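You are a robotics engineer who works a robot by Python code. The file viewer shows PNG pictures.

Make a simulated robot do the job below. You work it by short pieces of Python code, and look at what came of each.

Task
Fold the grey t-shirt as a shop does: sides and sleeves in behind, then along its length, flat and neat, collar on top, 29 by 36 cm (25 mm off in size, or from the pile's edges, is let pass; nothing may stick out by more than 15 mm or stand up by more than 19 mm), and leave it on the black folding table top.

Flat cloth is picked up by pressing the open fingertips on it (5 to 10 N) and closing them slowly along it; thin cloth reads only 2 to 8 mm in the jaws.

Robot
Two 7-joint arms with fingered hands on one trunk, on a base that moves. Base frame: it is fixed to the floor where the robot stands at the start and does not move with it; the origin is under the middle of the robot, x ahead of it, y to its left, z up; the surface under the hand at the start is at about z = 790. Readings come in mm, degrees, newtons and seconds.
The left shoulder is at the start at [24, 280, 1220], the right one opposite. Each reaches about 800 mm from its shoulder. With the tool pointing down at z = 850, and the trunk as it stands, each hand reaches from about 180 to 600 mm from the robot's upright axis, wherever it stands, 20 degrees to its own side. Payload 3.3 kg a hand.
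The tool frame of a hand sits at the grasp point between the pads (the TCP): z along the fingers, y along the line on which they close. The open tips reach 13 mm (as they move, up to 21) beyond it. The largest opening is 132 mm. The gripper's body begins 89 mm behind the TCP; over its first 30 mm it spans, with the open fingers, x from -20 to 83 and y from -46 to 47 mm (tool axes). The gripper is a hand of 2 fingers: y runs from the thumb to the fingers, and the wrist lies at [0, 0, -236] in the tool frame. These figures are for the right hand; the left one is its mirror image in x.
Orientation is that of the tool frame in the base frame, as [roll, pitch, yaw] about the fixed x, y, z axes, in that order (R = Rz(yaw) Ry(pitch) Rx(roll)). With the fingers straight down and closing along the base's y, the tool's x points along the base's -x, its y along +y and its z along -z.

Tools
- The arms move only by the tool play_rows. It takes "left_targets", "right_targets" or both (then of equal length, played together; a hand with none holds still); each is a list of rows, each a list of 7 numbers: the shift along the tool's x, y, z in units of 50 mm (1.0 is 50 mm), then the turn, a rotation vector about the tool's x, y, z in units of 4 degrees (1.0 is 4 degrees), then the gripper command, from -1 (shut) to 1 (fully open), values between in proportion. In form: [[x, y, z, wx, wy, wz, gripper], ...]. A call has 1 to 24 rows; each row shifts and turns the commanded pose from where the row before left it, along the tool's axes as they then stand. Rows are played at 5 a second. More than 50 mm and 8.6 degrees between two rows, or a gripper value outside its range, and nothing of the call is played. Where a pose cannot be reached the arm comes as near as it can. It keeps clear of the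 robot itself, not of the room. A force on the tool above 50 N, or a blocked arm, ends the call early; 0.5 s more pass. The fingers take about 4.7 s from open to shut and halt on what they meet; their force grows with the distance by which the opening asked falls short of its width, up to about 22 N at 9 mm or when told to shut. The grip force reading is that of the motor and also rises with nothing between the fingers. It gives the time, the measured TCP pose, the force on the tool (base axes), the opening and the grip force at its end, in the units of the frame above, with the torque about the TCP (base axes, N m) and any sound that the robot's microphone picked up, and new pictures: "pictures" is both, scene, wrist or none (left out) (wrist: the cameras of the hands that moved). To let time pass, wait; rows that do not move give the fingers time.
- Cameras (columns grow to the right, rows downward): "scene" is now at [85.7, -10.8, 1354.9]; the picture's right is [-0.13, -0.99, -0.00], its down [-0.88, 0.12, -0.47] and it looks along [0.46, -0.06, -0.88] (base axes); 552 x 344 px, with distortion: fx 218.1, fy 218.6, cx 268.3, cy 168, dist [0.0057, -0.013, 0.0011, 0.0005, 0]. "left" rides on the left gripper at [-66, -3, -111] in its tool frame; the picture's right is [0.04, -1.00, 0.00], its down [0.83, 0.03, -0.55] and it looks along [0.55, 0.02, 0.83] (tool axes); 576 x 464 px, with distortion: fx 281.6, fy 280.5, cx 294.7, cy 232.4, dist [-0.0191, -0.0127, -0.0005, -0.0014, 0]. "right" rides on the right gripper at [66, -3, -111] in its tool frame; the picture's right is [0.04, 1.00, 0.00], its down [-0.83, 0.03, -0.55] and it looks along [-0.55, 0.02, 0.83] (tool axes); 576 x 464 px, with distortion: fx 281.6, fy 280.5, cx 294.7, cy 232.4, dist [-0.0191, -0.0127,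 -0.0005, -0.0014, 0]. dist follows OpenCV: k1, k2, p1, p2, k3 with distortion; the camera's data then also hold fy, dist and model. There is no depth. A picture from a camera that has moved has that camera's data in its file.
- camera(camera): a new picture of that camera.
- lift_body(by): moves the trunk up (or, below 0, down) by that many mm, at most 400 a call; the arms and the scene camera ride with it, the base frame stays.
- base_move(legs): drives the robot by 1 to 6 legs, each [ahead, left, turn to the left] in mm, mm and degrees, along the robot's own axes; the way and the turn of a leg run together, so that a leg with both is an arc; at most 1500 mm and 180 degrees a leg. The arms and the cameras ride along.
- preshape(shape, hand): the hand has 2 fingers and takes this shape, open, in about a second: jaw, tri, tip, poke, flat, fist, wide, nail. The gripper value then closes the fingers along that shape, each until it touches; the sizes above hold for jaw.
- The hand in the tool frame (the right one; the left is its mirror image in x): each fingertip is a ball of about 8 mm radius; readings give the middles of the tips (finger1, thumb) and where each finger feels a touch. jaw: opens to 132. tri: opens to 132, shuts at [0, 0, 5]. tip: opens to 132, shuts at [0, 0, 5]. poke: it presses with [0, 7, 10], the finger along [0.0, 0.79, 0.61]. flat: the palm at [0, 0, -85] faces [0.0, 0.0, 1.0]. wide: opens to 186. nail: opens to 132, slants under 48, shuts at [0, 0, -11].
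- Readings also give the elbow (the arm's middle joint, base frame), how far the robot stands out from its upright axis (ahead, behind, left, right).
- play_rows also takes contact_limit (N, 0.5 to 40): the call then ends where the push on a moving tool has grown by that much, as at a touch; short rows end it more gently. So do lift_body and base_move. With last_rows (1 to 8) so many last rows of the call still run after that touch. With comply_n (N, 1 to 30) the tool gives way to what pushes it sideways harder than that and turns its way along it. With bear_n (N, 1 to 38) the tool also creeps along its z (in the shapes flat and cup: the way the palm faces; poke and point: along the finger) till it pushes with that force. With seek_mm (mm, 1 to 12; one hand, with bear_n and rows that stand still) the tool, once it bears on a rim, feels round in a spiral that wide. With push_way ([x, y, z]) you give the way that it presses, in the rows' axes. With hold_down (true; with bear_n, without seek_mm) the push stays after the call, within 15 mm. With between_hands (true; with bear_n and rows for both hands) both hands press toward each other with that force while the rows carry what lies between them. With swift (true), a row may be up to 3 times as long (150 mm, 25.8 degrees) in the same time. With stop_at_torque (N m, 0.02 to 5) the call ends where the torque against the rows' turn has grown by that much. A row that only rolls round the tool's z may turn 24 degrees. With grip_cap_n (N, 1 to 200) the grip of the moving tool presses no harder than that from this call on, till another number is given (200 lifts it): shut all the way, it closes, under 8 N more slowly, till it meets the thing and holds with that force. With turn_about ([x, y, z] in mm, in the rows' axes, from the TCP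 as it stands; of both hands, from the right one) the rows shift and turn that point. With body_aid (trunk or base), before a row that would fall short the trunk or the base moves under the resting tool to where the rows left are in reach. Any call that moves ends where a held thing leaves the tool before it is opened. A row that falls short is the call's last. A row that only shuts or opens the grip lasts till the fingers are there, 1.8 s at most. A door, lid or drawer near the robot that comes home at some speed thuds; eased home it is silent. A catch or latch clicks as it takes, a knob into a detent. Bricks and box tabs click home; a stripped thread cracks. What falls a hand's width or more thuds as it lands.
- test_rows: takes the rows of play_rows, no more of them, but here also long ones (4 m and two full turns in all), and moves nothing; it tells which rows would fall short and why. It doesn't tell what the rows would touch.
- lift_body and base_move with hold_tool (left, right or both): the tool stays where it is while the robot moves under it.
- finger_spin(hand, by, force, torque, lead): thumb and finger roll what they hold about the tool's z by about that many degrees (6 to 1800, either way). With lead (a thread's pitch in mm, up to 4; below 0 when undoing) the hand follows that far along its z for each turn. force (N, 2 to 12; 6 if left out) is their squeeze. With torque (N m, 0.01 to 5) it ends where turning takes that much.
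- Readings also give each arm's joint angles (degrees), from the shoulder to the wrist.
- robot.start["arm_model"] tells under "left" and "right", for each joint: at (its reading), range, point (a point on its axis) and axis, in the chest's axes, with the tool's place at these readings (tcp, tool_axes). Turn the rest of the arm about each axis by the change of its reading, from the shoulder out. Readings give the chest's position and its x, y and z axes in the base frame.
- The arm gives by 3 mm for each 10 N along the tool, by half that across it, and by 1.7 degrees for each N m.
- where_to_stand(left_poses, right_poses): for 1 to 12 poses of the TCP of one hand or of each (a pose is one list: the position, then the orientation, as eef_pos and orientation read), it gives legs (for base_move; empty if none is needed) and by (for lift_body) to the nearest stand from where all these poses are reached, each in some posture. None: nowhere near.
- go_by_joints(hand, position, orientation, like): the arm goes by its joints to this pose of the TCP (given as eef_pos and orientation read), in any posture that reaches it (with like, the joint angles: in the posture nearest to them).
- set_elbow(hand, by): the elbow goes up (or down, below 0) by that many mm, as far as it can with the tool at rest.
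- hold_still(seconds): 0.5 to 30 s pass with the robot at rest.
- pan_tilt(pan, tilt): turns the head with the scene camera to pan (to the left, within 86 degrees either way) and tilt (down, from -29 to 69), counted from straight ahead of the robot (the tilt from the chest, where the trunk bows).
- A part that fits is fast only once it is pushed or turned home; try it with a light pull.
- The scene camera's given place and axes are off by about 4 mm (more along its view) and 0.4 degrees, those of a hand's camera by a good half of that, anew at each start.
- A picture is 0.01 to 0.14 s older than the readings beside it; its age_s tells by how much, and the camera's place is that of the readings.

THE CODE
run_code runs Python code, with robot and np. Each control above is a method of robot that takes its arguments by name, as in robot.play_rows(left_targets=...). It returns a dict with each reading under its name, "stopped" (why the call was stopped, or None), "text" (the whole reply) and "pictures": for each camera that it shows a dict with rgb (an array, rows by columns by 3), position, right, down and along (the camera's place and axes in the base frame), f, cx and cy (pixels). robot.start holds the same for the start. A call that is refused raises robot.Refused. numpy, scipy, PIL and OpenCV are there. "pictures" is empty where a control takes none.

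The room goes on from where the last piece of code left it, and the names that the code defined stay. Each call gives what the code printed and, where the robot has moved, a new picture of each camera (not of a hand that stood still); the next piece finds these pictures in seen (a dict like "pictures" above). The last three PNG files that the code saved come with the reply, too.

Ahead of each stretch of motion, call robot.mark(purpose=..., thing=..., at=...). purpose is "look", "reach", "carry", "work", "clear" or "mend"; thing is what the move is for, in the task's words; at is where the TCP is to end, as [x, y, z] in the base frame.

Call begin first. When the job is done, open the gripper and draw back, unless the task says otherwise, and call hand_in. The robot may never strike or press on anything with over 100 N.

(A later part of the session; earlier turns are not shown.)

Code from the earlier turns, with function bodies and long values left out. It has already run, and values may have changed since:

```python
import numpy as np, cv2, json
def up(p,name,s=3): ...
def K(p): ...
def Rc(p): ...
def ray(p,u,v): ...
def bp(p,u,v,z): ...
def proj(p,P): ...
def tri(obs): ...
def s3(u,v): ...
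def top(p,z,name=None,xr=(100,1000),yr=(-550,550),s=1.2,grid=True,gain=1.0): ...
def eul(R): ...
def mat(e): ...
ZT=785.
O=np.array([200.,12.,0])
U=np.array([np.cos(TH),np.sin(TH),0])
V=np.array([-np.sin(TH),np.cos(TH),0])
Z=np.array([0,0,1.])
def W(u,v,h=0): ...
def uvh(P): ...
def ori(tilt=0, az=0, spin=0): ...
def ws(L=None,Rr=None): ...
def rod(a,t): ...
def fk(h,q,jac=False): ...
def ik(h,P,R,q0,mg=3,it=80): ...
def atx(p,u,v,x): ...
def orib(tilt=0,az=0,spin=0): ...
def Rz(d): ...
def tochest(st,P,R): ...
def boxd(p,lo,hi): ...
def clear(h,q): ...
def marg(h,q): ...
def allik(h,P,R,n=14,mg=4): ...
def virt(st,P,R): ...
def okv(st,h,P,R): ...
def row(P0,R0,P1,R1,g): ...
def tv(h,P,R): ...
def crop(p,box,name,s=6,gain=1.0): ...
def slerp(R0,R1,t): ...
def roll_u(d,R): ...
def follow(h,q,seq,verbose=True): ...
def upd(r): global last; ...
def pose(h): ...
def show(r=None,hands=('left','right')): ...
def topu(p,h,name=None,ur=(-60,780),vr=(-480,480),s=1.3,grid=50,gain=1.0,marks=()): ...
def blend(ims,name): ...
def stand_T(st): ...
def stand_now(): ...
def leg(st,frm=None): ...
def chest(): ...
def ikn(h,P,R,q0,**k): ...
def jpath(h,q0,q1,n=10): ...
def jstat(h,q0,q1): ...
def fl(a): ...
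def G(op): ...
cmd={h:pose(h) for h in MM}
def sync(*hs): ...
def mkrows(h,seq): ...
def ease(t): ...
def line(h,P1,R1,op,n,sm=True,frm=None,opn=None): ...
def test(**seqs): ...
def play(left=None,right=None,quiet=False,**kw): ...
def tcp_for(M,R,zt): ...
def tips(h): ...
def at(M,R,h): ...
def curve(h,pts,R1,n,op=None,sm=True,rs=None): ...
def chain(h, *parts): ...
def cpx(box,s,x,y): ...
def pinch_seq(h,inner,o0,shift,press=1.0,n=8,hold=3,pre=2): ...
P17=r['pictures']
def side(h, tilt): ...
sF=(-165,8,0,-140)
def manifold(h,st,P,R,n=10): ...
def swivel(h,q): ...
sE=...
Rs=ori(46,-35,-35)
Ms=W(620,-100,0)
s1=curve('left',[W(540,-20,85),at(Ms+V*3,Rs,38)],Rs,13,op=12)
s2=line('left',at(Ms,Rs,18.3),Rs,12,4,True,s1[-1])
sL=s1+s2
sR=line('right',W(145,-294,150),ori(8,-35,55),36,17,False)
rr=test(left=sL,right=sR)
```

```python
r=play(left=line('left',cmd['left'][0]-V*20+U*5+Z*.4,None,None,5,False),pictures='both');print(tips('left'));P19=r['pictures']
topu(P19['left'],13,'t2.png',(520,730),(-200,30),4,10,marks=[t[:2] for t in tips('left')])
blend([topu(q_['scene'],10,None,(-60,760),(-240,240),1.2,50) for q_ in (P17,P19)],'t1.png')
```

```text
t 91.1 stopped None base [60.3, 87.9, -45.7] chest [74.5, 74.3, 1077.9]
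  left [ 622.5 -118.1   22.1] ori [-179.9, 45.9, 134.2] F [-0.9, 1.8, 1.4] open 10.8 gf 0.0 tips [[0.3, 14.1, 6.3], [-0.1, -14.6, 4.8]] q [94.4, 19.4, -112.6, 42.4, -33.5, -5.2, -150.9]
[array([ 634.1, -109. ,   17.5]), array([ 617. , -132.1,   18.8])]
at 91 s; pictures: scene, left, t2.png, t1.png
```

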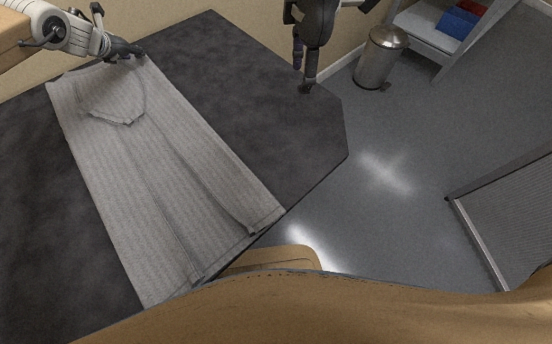

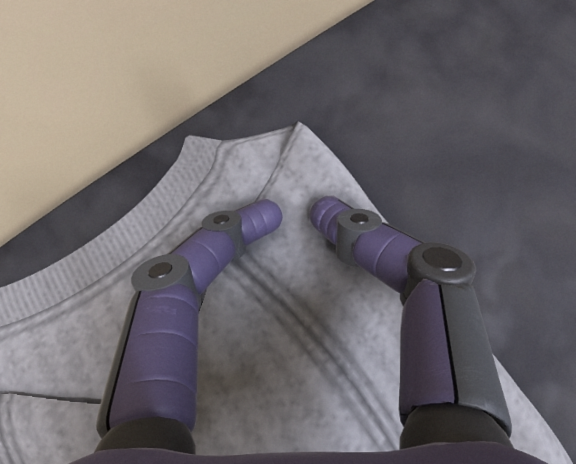

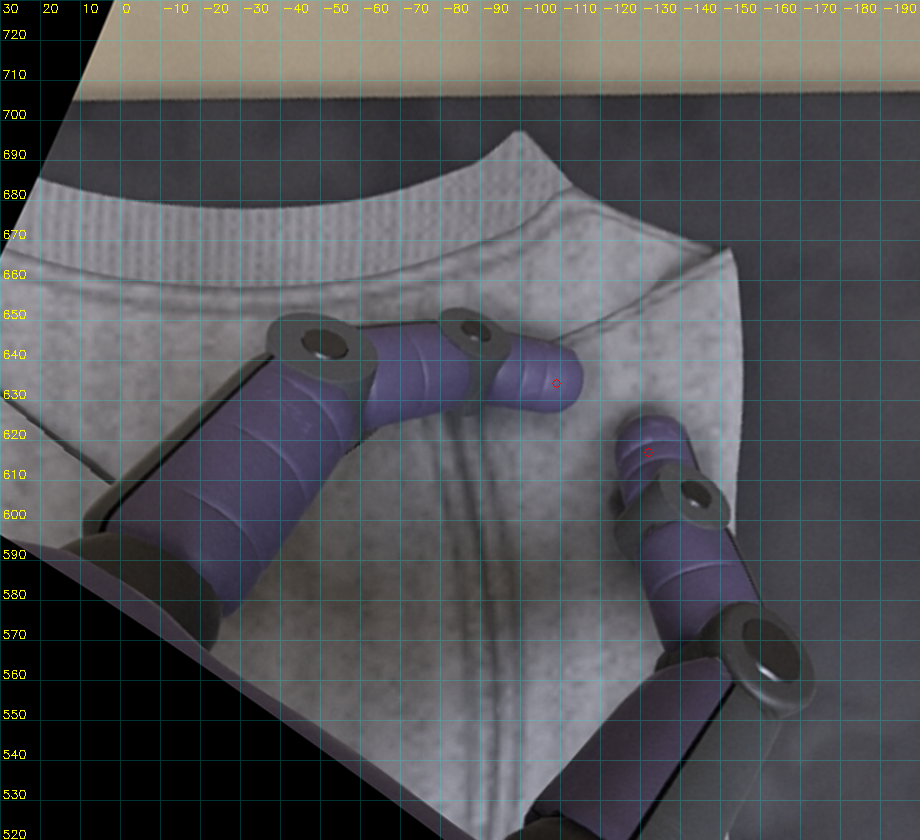

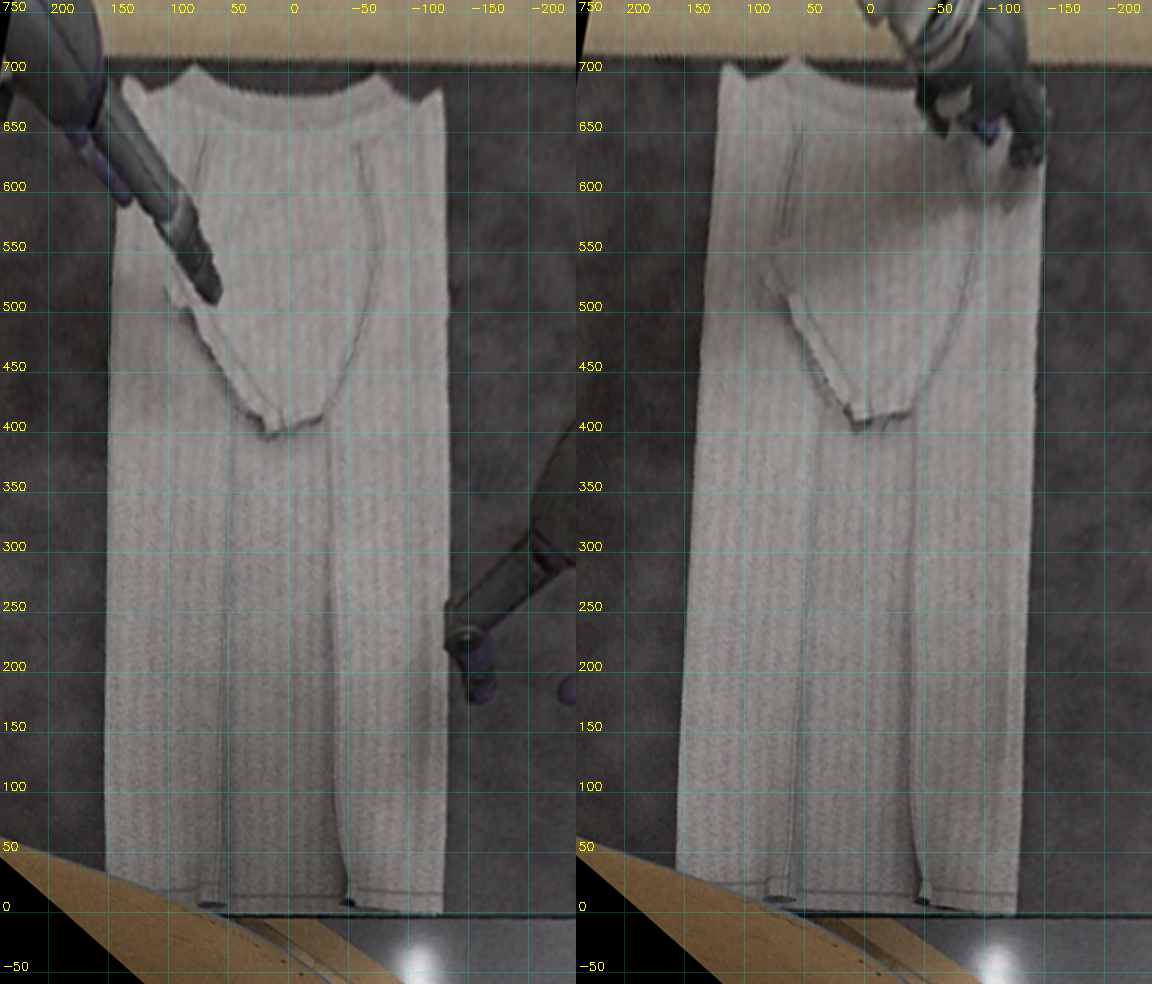

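```python
Pc=cmd['left'][0]
s1=line('left',Pc+V*24-U*6,None,None,5,False)
robot.mark(purpose='mend',thing='grey t-shirt, set square again',at=fl(s1[-1][0]))
r=play(left=s1)
Rd=ori(0,0,-15);Md=W(85,8,0)
Pc=cmd['left'][0]
s2=curve('left',[Pc+Z*28-U*10,W(480,-40,100),W(220,8,100),at(Md,Rd,40)],Rd,20,op=12,rs=lambda s:ease(min(1,max(0,(s-.08)/.8))))
print(np.array([uvh(s[0]) for s in s2])[::2],max(np.linalg.norm(x[:3])*50 for x in mkrows('left',s2)))
rr=test(left=s2)
if 'every row' in rr['text']:
    robot.mark(purpose='reach',thing='grey t-shirt, hem',at=fl(s2[-1][0]))
    r=play(left=s2,pictures='both');P20=r['pictures']
    topu(P20['left'],7,'t2.png',(-40,180),(-170,190),3.4,10,marks=[t[:2] for t in tips('left')])
```

```text
t 93.5 stopped None base [60.3, 87.9, -45.7] chest [74.6, 74.3, 1077.9]
  left [616.3 -93.9  21.7] ori [-179.8, 46.0, 134.2] F [-0.5, 0.1, 2.2] open 12.0 gf 0.0 tips [[0.4, 14.0, 4.9], [0.2, -13.8, 3.7]] q [96.0, 26.7, -112.3, 54.2, -33.3, -9.9, -149.7]
[[611.8 -94.3  36.2]
 [591.5 -89.6  69.2]
 [544.2 -68.6  91.2]
 [474.3 -37.7 100.6]
 [398.4 -13.5 108. ]
 [323.6   0.5 111.7]
 [253.1   6.7 106.7]
 [189.9   8.6  90.9]
 [137.1   8.6  69.6]
 [ 98.1   8.2  51.4]] 40.322864719489864
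every row is in reach
left fingertips at the last pose, as now bent (base frame): [[291.0, 17.0, 824.0], [279.0, -8.0, 825.0]]
t 98.8 stopped None base [60.3, 87.9, -45.7] chest [73.4, 74.4, 1077.8]
  left [86.   8.6 44.5] ori [179.9, 0.2, 153.8] F [-0.5, -0.4, 0.4] open 12.0 gf 0.1 tips [[0.4, 14.0, 4.9], [0.2, -13.8, 3.7]] q [125.6, 3.6, -101.7, 138.4, -60.5, 13.7, -25.6]
at 99 s; pictures: scene, left, t2.png
```

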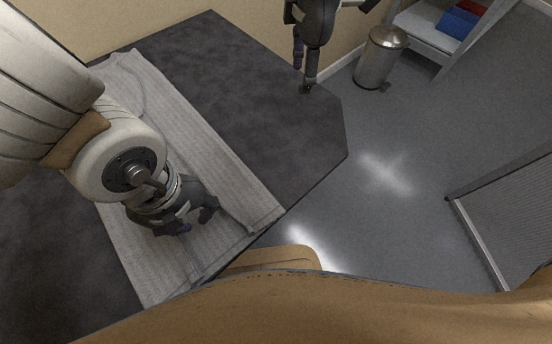

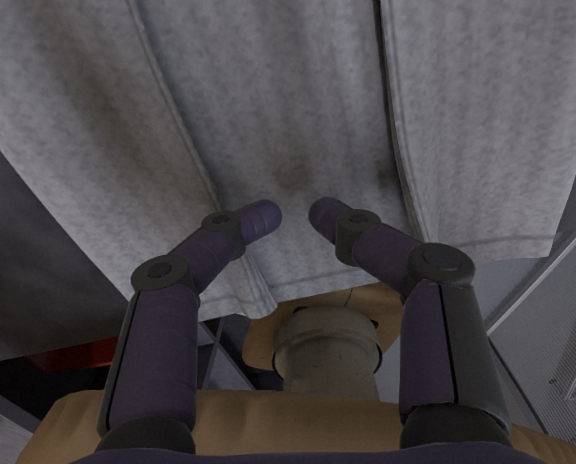

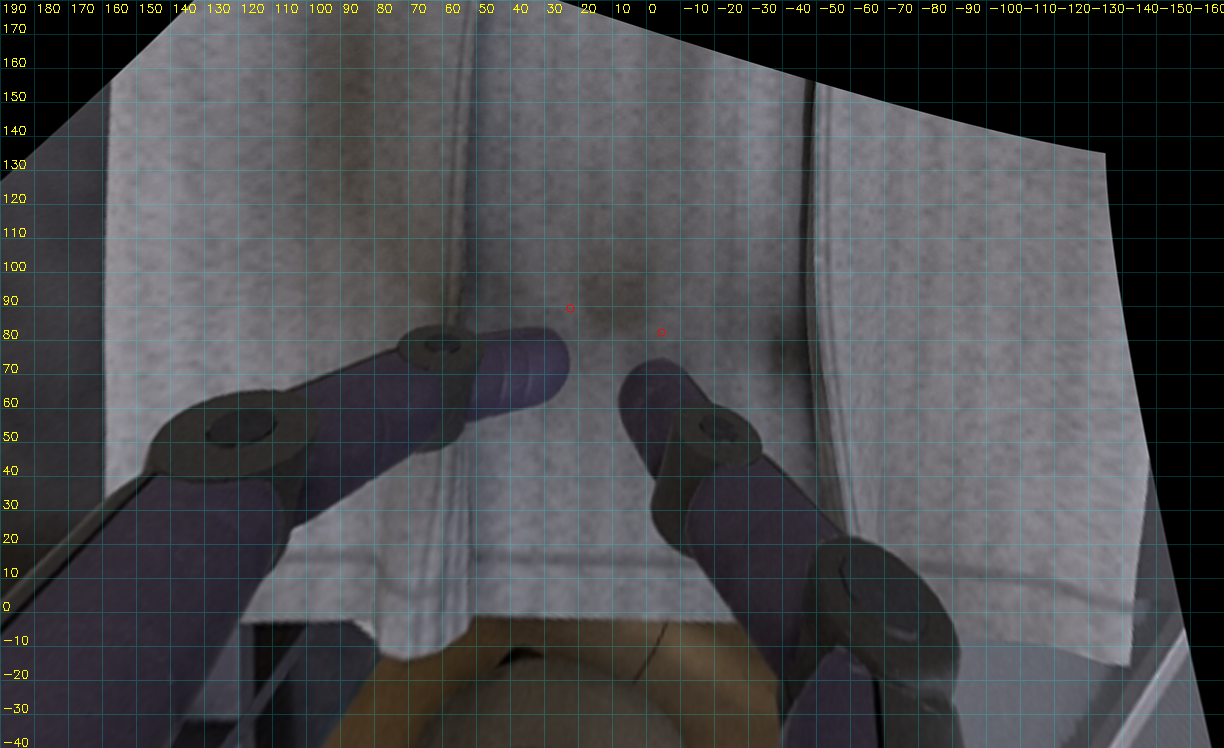

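```python
s1=line('left',at(Md,Rd,15.2),Rd,12,5,True)
s2=line('left',at(Md-U*24,Rd,15.2),Rd,12,5,False,s1[-1])
s3_=line('left',at(Md-U*24,Rd,35),Rd,14,2,False,s2[-1])
s4=line('left',W(240,-100,150),ori(8,-35,25),40,10,True,s3_[-1])
sL=s1+s2+s3_+s4
rr=test(left=sL)
if 'every row' in rr['text']:
    robot.mark(purpose='work',thing='grey t-shirt, slide hem over the edge',at=fl(s2[-1][0]))
    r=play(left=s1+s2,pictures='both');print(tips('left'));P21=r['pictures']
    topu(P21['left'],7,'t2.png',(-60,160),(-170,190),3.4,10,marks=[t[:2] for t in tips('left')])
    blend([topu(q_['scene'],10,None,(-60,760),(-240,240),1.2,50) for q_ in (P20,P21)],'t1.png')
```

```text
every row is in reach
left fingertips at the last pose, as now bent (base frame): [[414.0, -118.0, 927.0], [421.0, -145.0, 931.0]]
t 101.3 stopped None base [60.3, 87.9, -45.7] chest [73.1, 74.3, 1077.9]
  left [63.   8.8 20.7] ori [180.0, 0.3, 153.8] F [1.1, -0.8, 7.6] open 12.0 gf 0.1 tips [[0.4, 14.0, 4.9], [-0.1, -14.5, 4.6]] q [121.9, -2.9, -102.5, 138.9, -60.7, 8.1, -19.9]
[array([66.3, 22.4, 15.8]), array([59.3, -5.3, 16.1])]
at 101 s; pictures: scene, left, t2.png, t1.png
```

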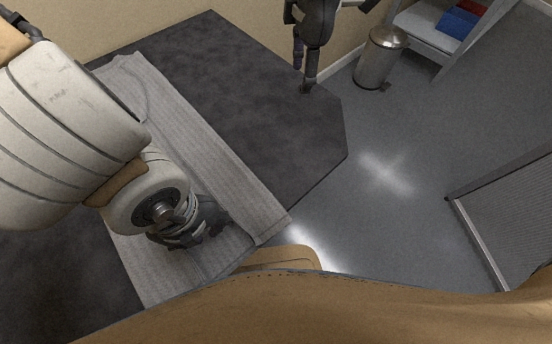

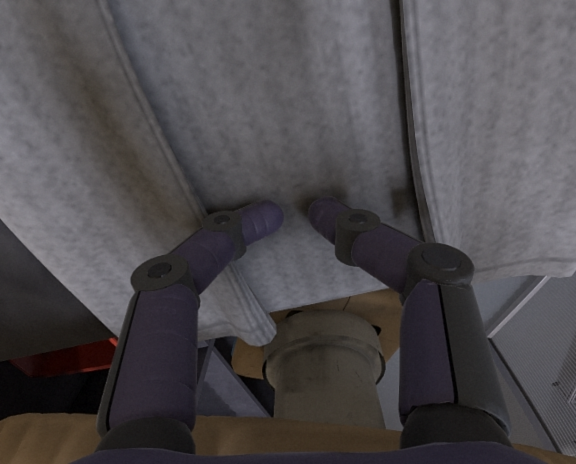

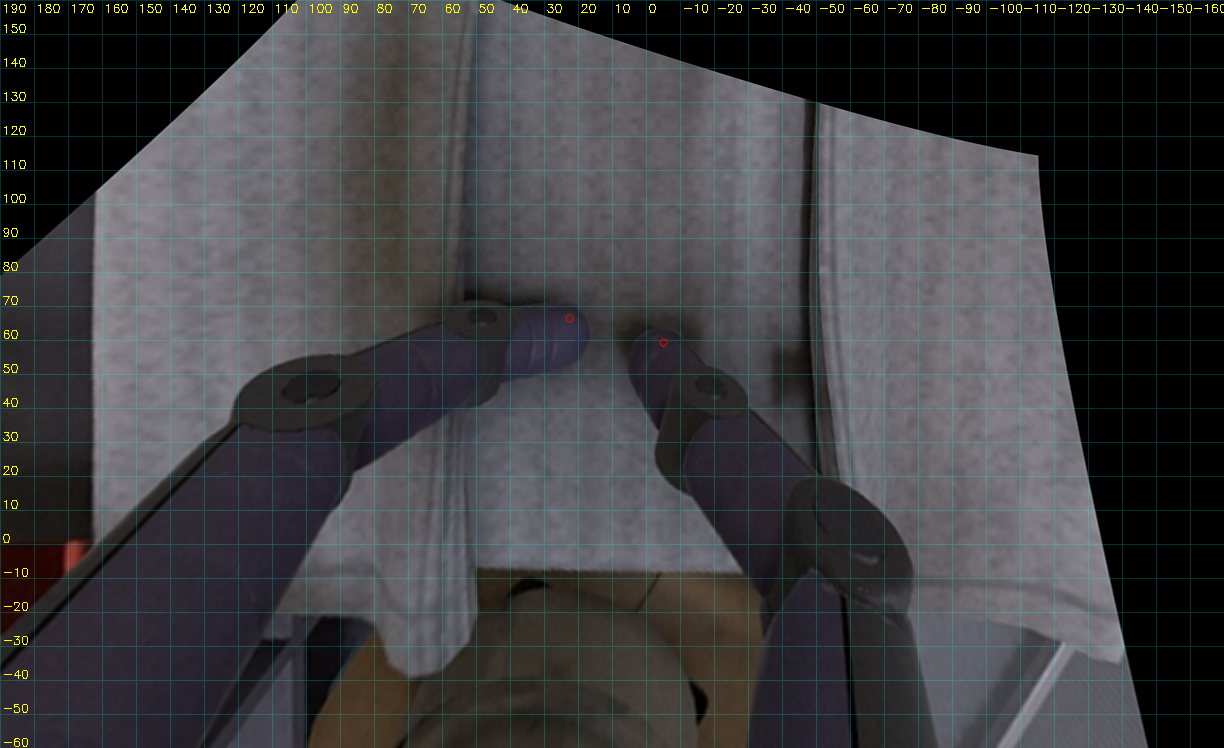

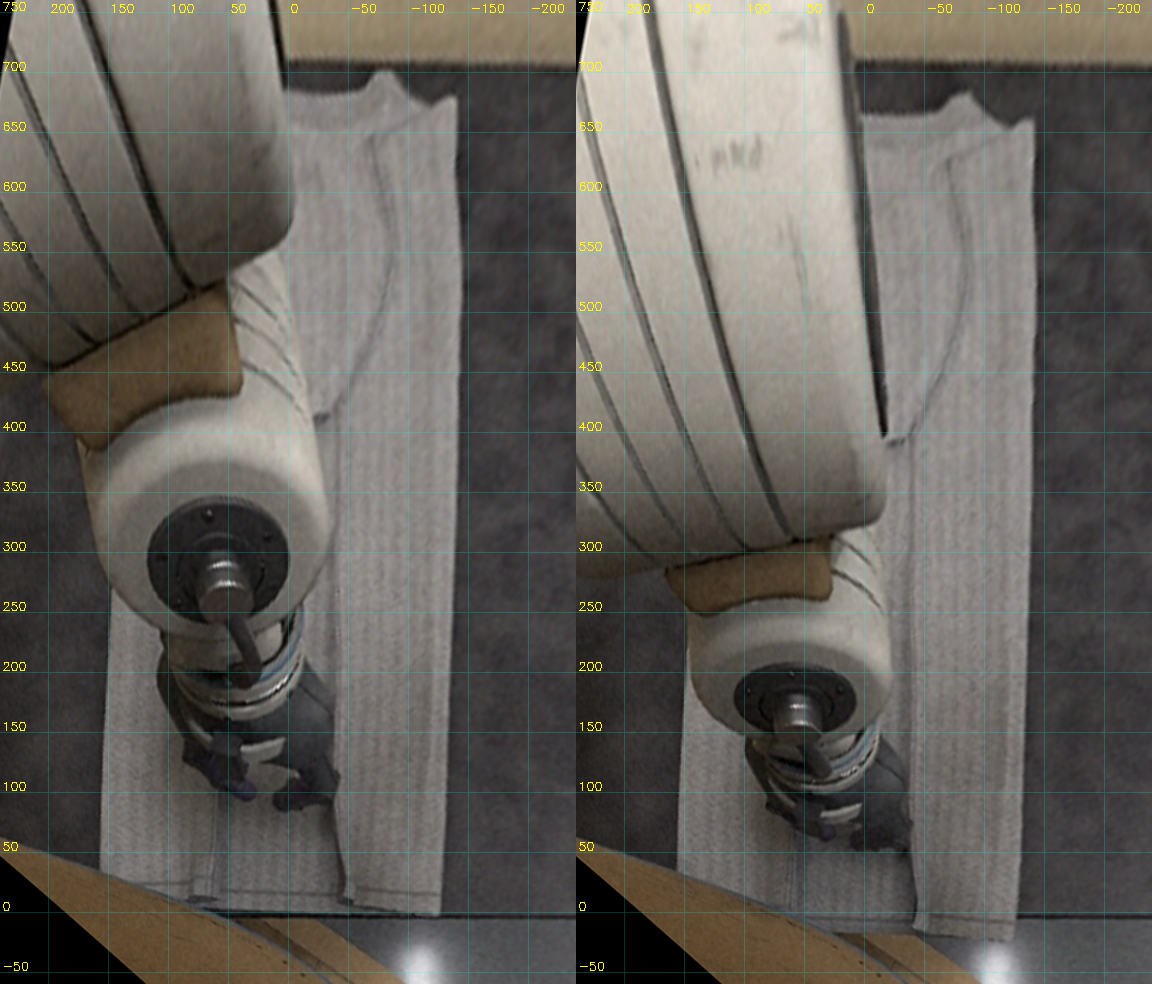

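```python
Pc=cmd['left'][0]
s1=line('left',Pc+Z*20,None,14,2,False)
s2=line('left',W(271,-114,150),ori(8,-35,55),36,12,True,s1[-1])
sL=s1+s2
rr=test(left=sL)
if 'every row' in rr['text']:
    robot.mark(purpose='clear',thing='grey t-shirt',at=fl(sL[-1][0]))
    r=play(left=sL,pictures='scene')
    topu(r['pictures']['scene'],10,'t1.png',(-60,760),(-240,240),1.2,50)
    sE=(-650,8,0,-140)
    robot.mark(purpose='reach',thing='grey t-shirt, hem',at=fl(W(-210,118,150)))
    r=upd(robot.base_move(legs=[leg(sE)]));show();print(np.array(stand_now()));sync()
    P22={k:robot.camera(camera=k)['pictures'][k] for k in ('scene','left','right')}
    up(P22['scene'],'s.png',2.5)
```

```text
every row is in reach
left fingertips at the last pose, as now bent (base frame): [[437.0, -142.0, 927.0], [455.0, -161.0, 931.0]]
t 104.8 stopped None base [60.3, 87.9, -45.7] chest [73.7, 73.9, 1077.8]
  left [ 271.8 -113.5  148.9] ori [-172.1, 0.0, -135.8] F [-0.8, -0.2, -0.3] open 36.0 gf 0.1 tips [[-0.3, 25.5, 5.1], [-0.1, -26.0, 5.5]] q [132.9, 5.0, -112.8, 87.6, -71.4, 31.3, -8.8]
t 108.1 stopped None base [-438.8, 140.7, -10.4] chest [-419.0, 138.4, 1077.8]
  left [-211.2  117.3  149.6] ori [-171.9, 0.0, -101.0] F [-0.2, -0.2, 0.3] open 36.2 gf 0.1 tips [[-0.3, 25.5, 5.1], [-0.1, -26.0, 5.5]] q [133.0, 5.1, -112.8, 87.7, -71.4, 31.2, -8.8]
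  right [-212.1 -103.9  150.4] ori [-171.8, 0.0, -100.9] F [0.1, -0.4, 0.1] open 36.2 gf 0.0 tips [[-0.2, 26.3, 5.2], [0.0, -26.4, 4.7]] q [133.5, 6.3, -112.9, 89.4, -71.2, 30.9, -7.6]
[-651.6    5.6    0.5 -141.5]
at 108 s; pictures: scene, right, left, t1.png, s.png
```

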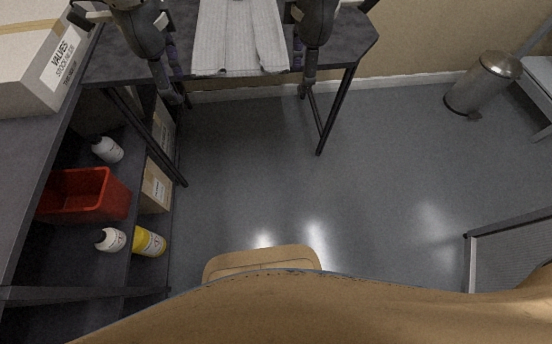

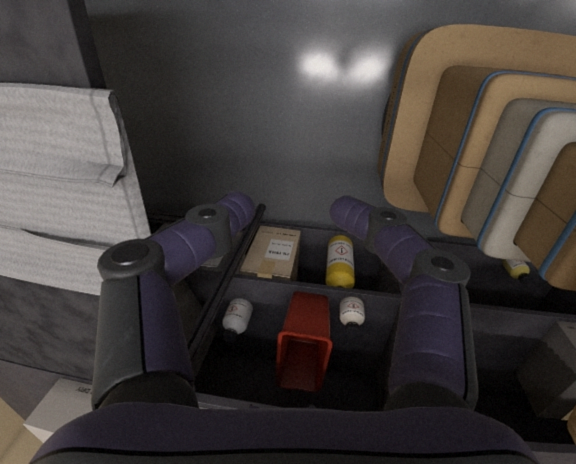

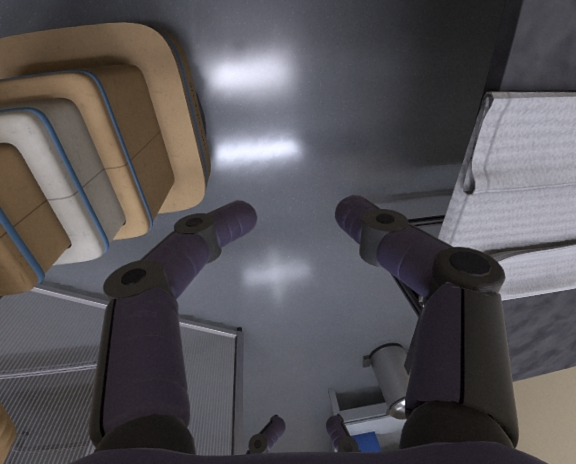

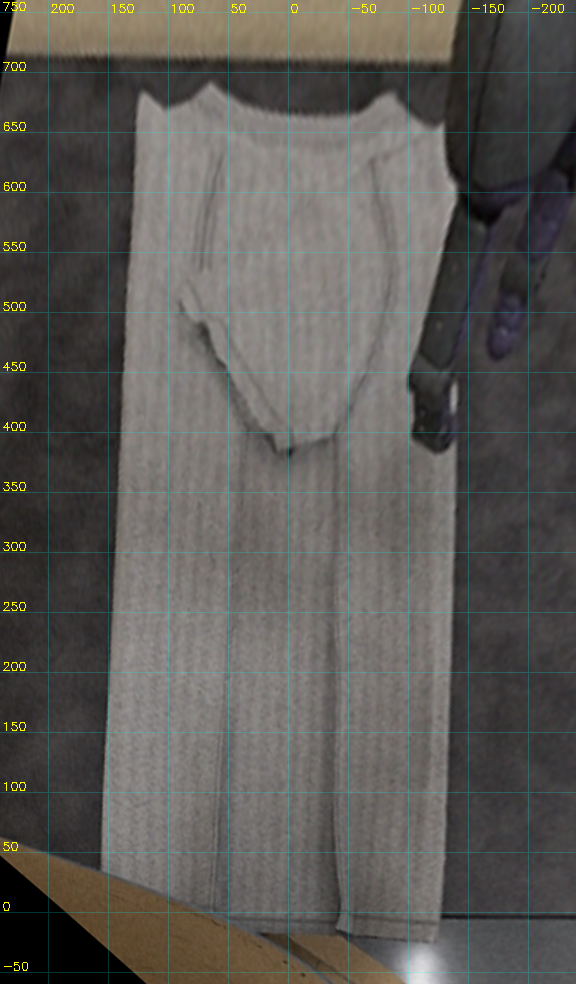

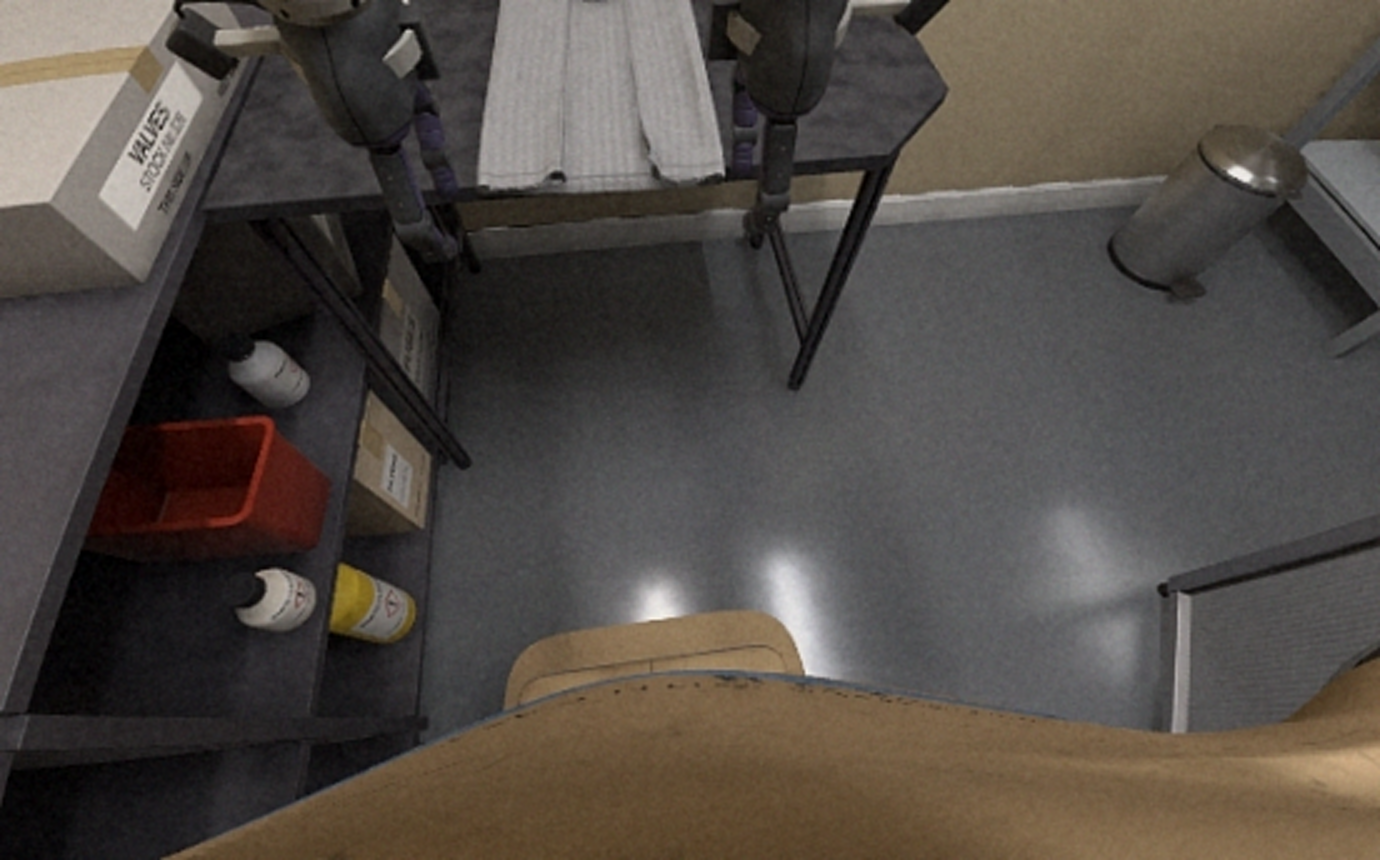

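```python
robot.mark(purpose='look',thing='grey t-shirt',at=fl(cmd['right'][0]))
r=upd(robot.pan_tilt(pan=0,tilt=47));P22['scene']=r['pictures']['scene']
crop(P22['left'],(400,70,576,320),'c1.png',4.5,1.0)
crop(P22['right'],(0,60,176,310),'c2.png',4.5,1.0)
crop(P22['scene'],(190,40,350,160),'c3.png',7,1.0)
print(uvh(P22['left']['position']),uvh(P22['right']['position']))
```

```text
[-223.7  184.5  260.3] [-224.8 -170.1  261.2]
at 109 s; pictures: scene, c1.png, c2.png, c3.png
```

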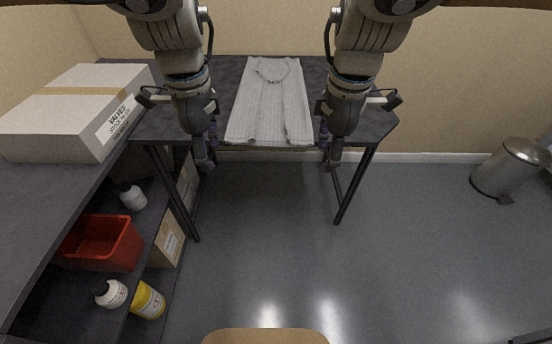

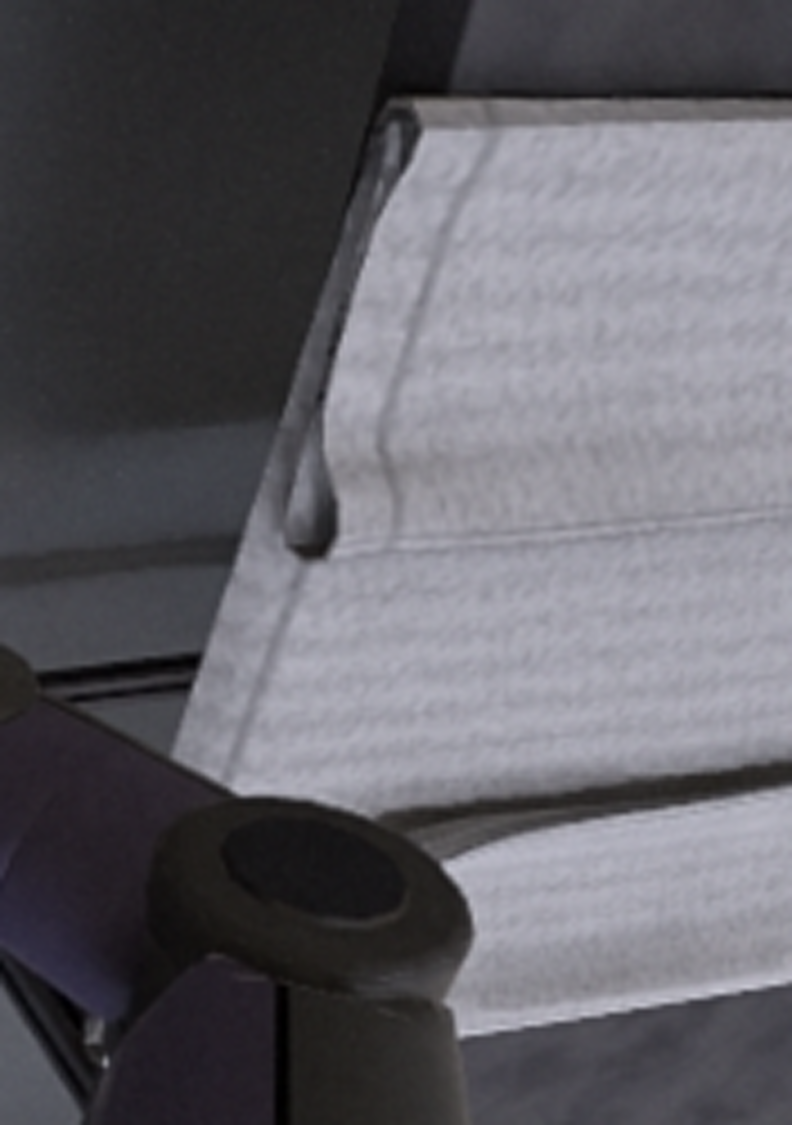

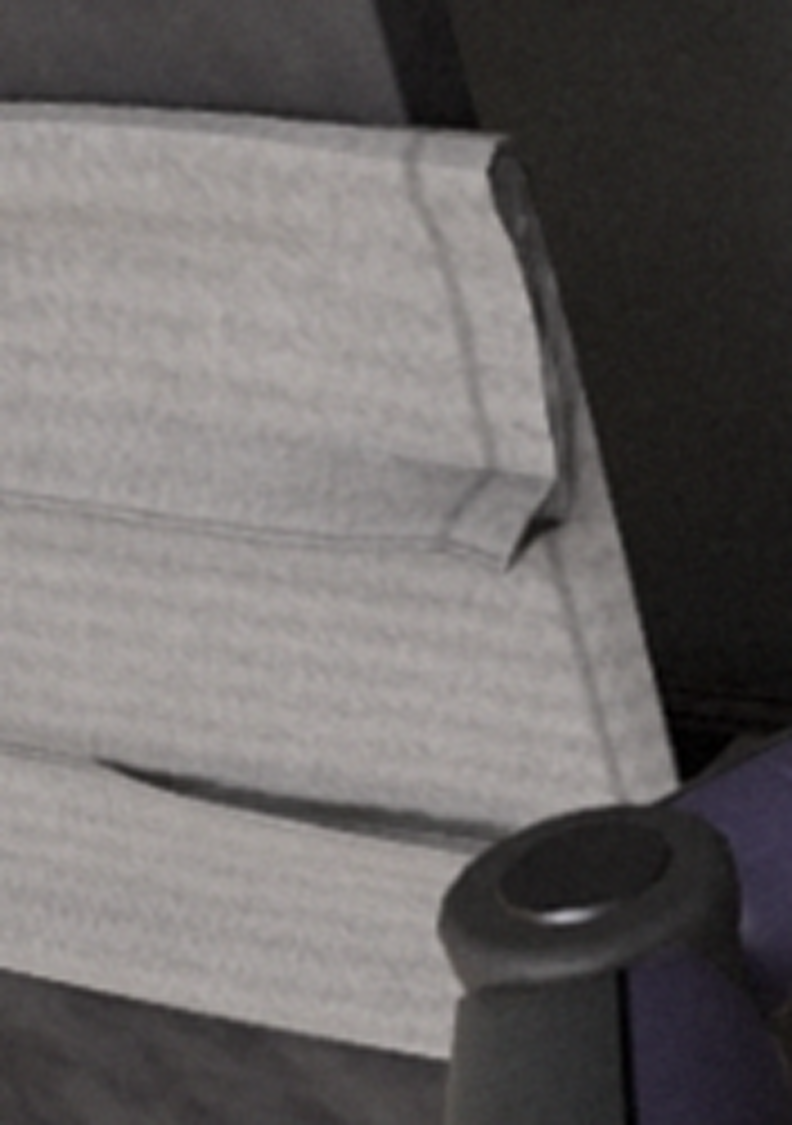

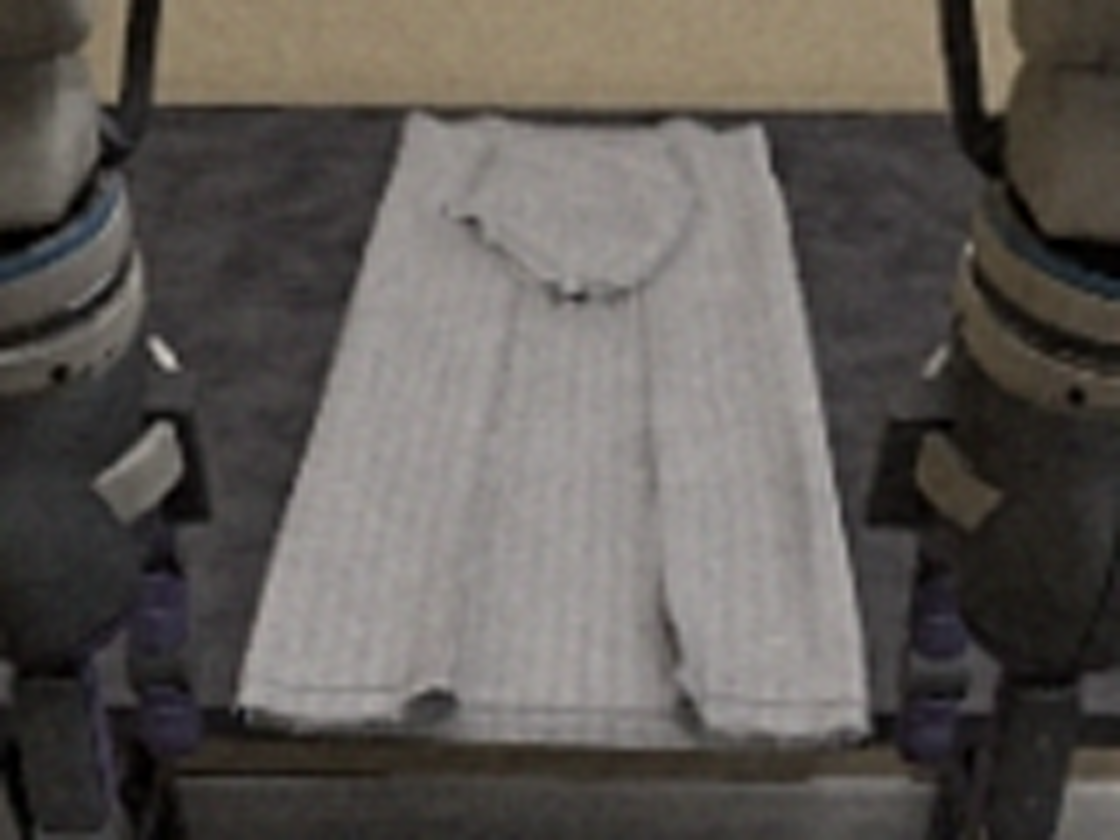

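```python
bl=(400,70);br=(0,60);bs=(190,40)
L,Rr,Sc=P22['left'],P22['right'],P22['scene']
print('edge top L',[uvh(bp(L,*cpx(bl,4.5,*p_),790)) for p_ in ((452,92),(470,0))],'R',[uvh(bp(Rr,*cpx(br,4.5,*p_),790)) for p_ in ((408,122),(375,0))])
def atu(p,px,u):
    d=ray(p,*px);o=np.array(p['position']);t=(u-(o-O)@U)/(d@U);return uvh(o+d*t)
print('edge bottom',atu(L,cpx(bl,4.5,382,80),3),atu(Rr,cpx(br,4.5,476,120),3))
X,e=tri([(L,*cpx(bl,4.5,395,103)),(Sc,*cpx(bs,7,238,712))]);print('L corner',uvh(X),e)
X,e=tri([(Rr,*cpx(br,4.5,505,138)),(Sc,*cpx(bs,7,868,730))]);print('R corner',uvh(X),e)
for h_ in (0,4,8,12):
    print(h_,'L',[uvh(bp(L,*cpx(bl,4.5,*p_),ZT+h_))[:2] for p_ in ((395,103),(345,230),(290,400))],'R',[uvh(bp(Rr,*cpx(br,4.5,*p_),ZT+h_))[:2] for p_ in ((505,138),(548,260),(600,440))])
X,e=tri([(Rr,*cpx(br,4.5,507,568)),(Sc,*cpx(bs,7,672,668))]);print('R flap corner',uvh(X),e)
X,e=tri([(L,*cpx(bl,4.5,330,556)),(Sc,*cpx(bs,7,455,692))]);print('L flap corner',uvh(X),e)
```

```text
edge top L [array([  4.1, 146.1,   5. ]), array([  2.1, 163.2,   5. ])] R [array([   0.9, -134.3,    5. ]), array([   0.4, -156.5,    5. ])]
edge bottom [  3.  146.1 -14.6] [   3.  -132.2  -17.1]
L corner [-18.4 146.8  13.9] [array([-1.9, -1.2]), array([ 0.3, -0.6])]
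R corner [ -14.8 -130.7   -1.3] [array([-0.7,  0.4]), array([0.1, 0.2])]
0 L [array([ -4.5, 143.6]), array([ -7.9, 118. ]), array([-9.6, 79.6])] R [array([ -16.7, -131.3]), array([ -19.2, -107.1]), array([-20.1, -67.1])]
4 L [array([ -7.8, 144.2]), array([-11.3, 119. ]), array([-12.9,  81.2])] R [array([ -19.8, -131.9]), array([ -22.4, -108.1]), array([-23.3, -68.6])]
8 L [array([-11.2, 144.8]), array([-14.6, 120.1]), array([-16.2,  82.9])] R [array([ -23. , -132.5]), array([ -25.5, -109.1]), array([-26.4, -70.2])]
12 L [array([-14.6, 145.5]), array([-17.9, 121.1]), array([-19.5,  84.5])] R [array([ -26.2, -133.1]), array([ -28.7, -110. ]), array([-29.5, -71.8])]
R flap corner [ -4.1 -42.6  23.7] [array([-1.3,  0.7]), array([0.1, 0.4])]
L flap corner [-10.1  51.7  21.6] [array([-3.8, -2. ]), array([ 0.4, -1.3])]
at 109 s; pictures: none, as the robot has not moved
```

```python
Re=ori(80,0,90)
def tm(u,v,h,R): return tcp_for(W(u,v,h),R,5.0)
def appr(h,v): return curve(h,[W(-140,v,105),W(-90,v,50),tm(-45,v,10,Re)],Re,16,op=36)
sL=appr('left',116);sR=appr('right',-102)
rr=test(left=sL,right=sR)
if 'every row' in rr['text']:
    robot.mark(purpose='reach',thing='grey t-shirt, hem corners',at=fl(sR[-1][0]))
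    r=play(left=sL,right=sR,pictures='both');P23=r['pictures'];print(tips('left'),tips('right'))
    up(P23['left'],'l.png',2);up(P23['right'],'r.png',2)
```

```text
every row is in reach
left fingertips at the last pose, as now bent (base frame): [[173.0, 135.0, 770.0], [182.0, 133.0, 821.0]]
right fingertips at the last pose, as now bent (base frame): [[132.0, -78.0, 770.0], [141.0, -80.0, 822.0]]
t 113.2 stopped None base [-438.7, 140.7, -10.4] chest [-418.1, 138.3, 1078.1]
  left [-48.9 116.4  10.6] ori [-100.0, -0.2, -100.7] F [-1.0, 0.9, 0.9] open 36.2 gf 0.1 tips [[-0.3, 25.5, 5.1], [-0.1, -26.0, 5.5]] q [94.2, -7.2, -140.0, 82.8, -49.0, -74.5, 9.1]
  right [ -49.5 -101.8   10.9] ori [-100.0, -0.2, -100.7] F [-0.6, -0.9, 0.5] open 36.5 gf 0.1 tips [[-0.2, 26.3, 5.2], [0.0, -26.4, 4.7]] q [94.3, -6.9, -140.1, 83.8, -51.5, -74.9, 11.5]
[array([-48.3, 116.6, -15.4]), array([-39. , 116.6,  35.2])] [array([ -49. , -101.7,  -15.9]), array([ -40.3, -101.7,   36.1])]
at 113 s; pictures: scene, right, left, l.png, r.png
```

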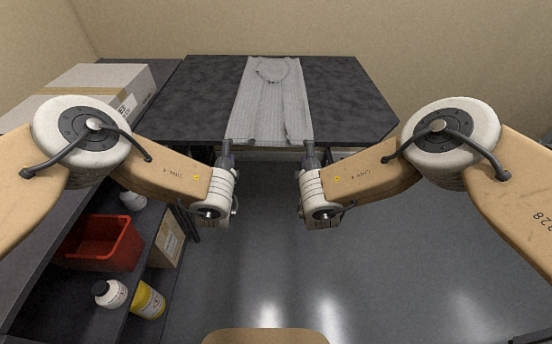

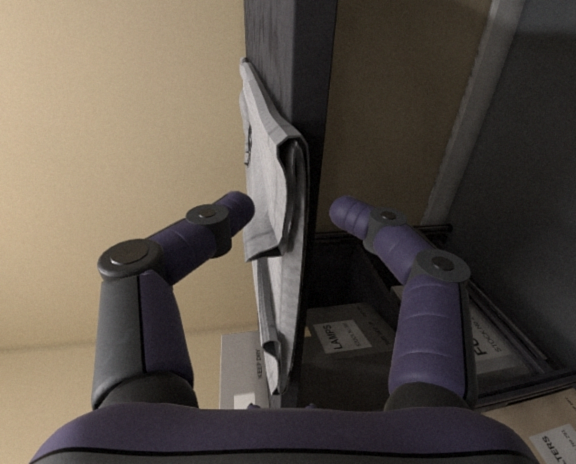

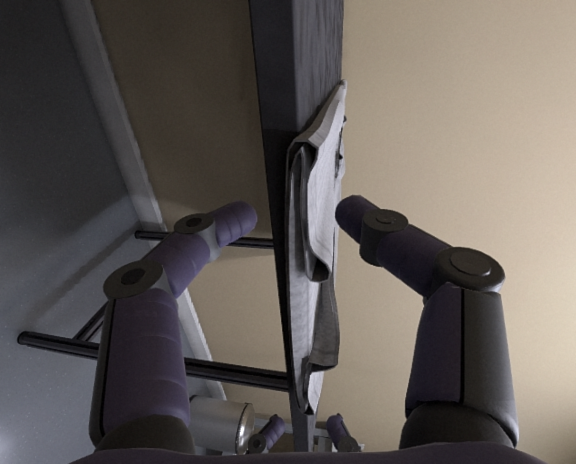

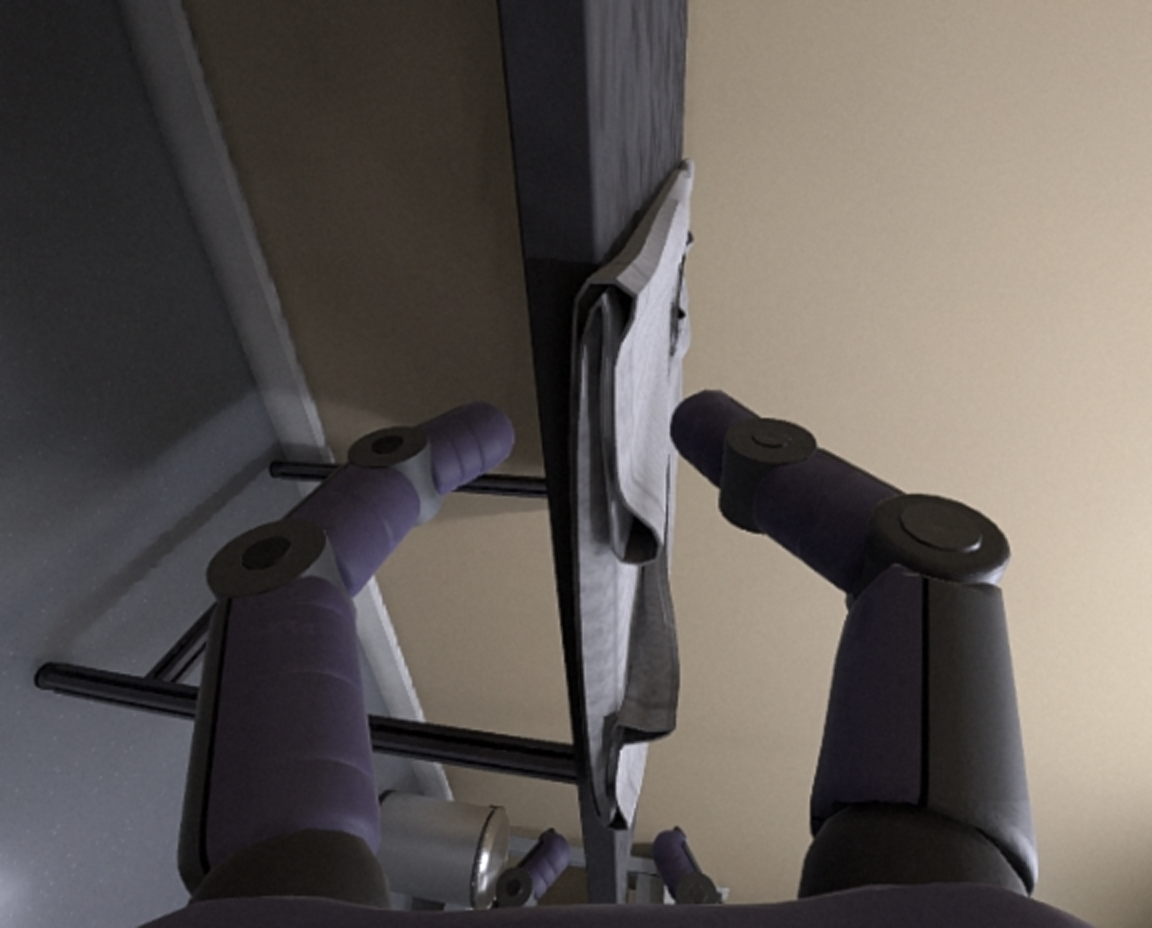

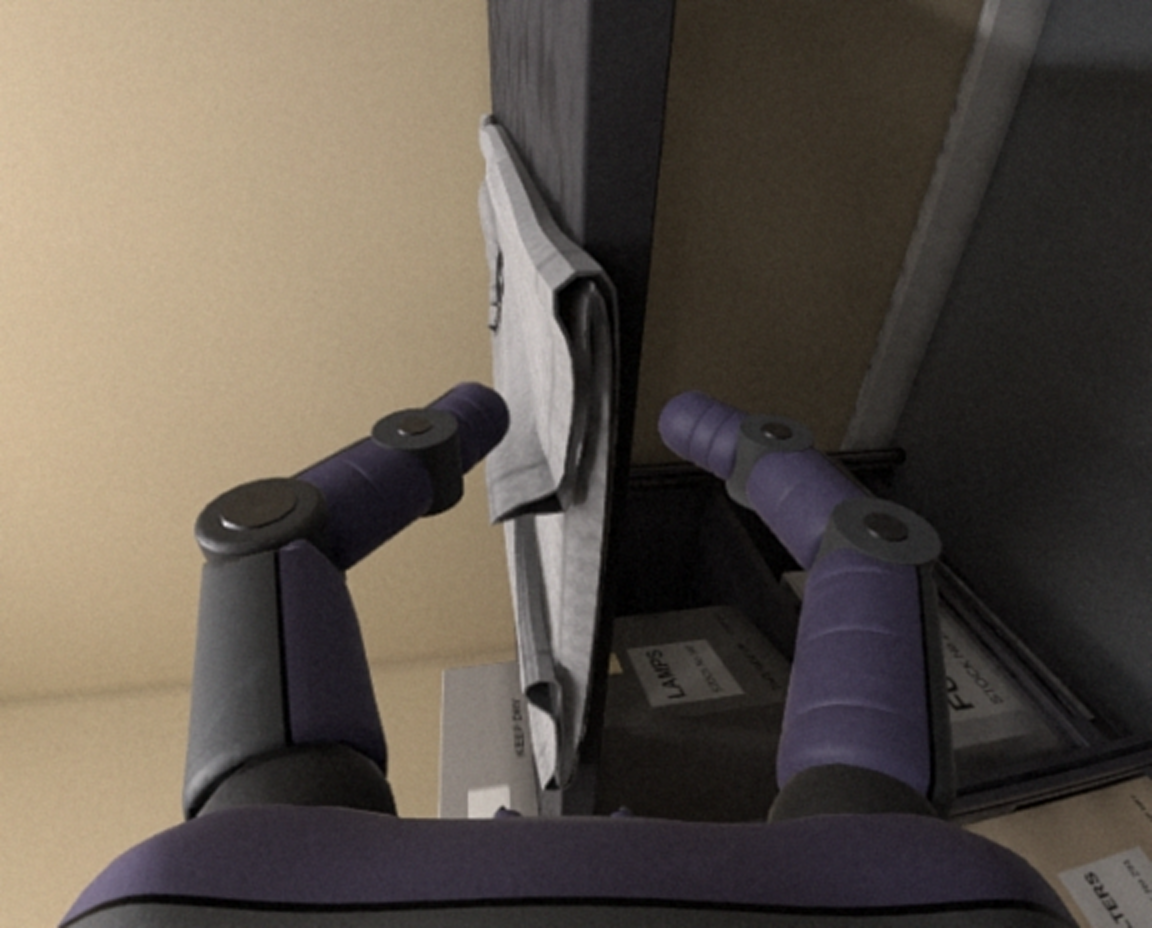

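```python
L2,R2=P23['left'],P23['right']
X,e=tri([(L2,*s2p) for s2p in [((590+.5)/2-.5,(284+.5)/2-.5)]]+[(R2,556/2,787/2),(L,*cpx(bl,4.5,395,103))]);print('L corner',uvh(X),e)
X,e=tri([(R2,599/2,273/2),(L2,614/2,826/2),(Rr,*cpx(br,4.5,505,138))]);print('R corner',uvh(X),e)
X,e=tri([(R2,493/2,523/2),(L2,675/2,733/2)]);print('R flap corner',uvh(X),e)
def atv(p,px,v):
    d=ray(p,*px);o=np.array(p['position']);t=(v-(o-O)@V)/(d@V);return uvh(o+d*t)
print('edge top by side view',atu(L2,(592/2,220/2),3),atu(R2,(585/2,200/2),1),'bottom',atu(L2,(521/2,220/2),3),atu(R2,(658/2,200/2),1))
print('hem low L',atu(L2,(573/2,380/2),-12),'R',atu(R2,(618/2,370/2),-17))
```

```text
L corner [ -8.9 142.9   7.2] [array([ 4.1, -2.5]), array([3. , 1.2]), array([1., 2.])]
R corner [ -22.6 -132.2    8. ] [array([-5.3, -0.6]), array([-2.7,  0.4]), array([-0.4,  0.3])]
R flap corner [-15.1 -50.5  35.8] [array([-2.5,  0.2]), array([-1.8, -0.3])]
edge top by side view [  3.  155.4   4.1] [   1.  -144.4    5.4] bottom [  3.  155.4 -15.8] [   1.  -144.9  -14.5]
hem low L [-12.  114.7  -0.3] R [ -17.  -103.7   -2.6]
at 113 s; pictures: none, as the robot has not moved
```

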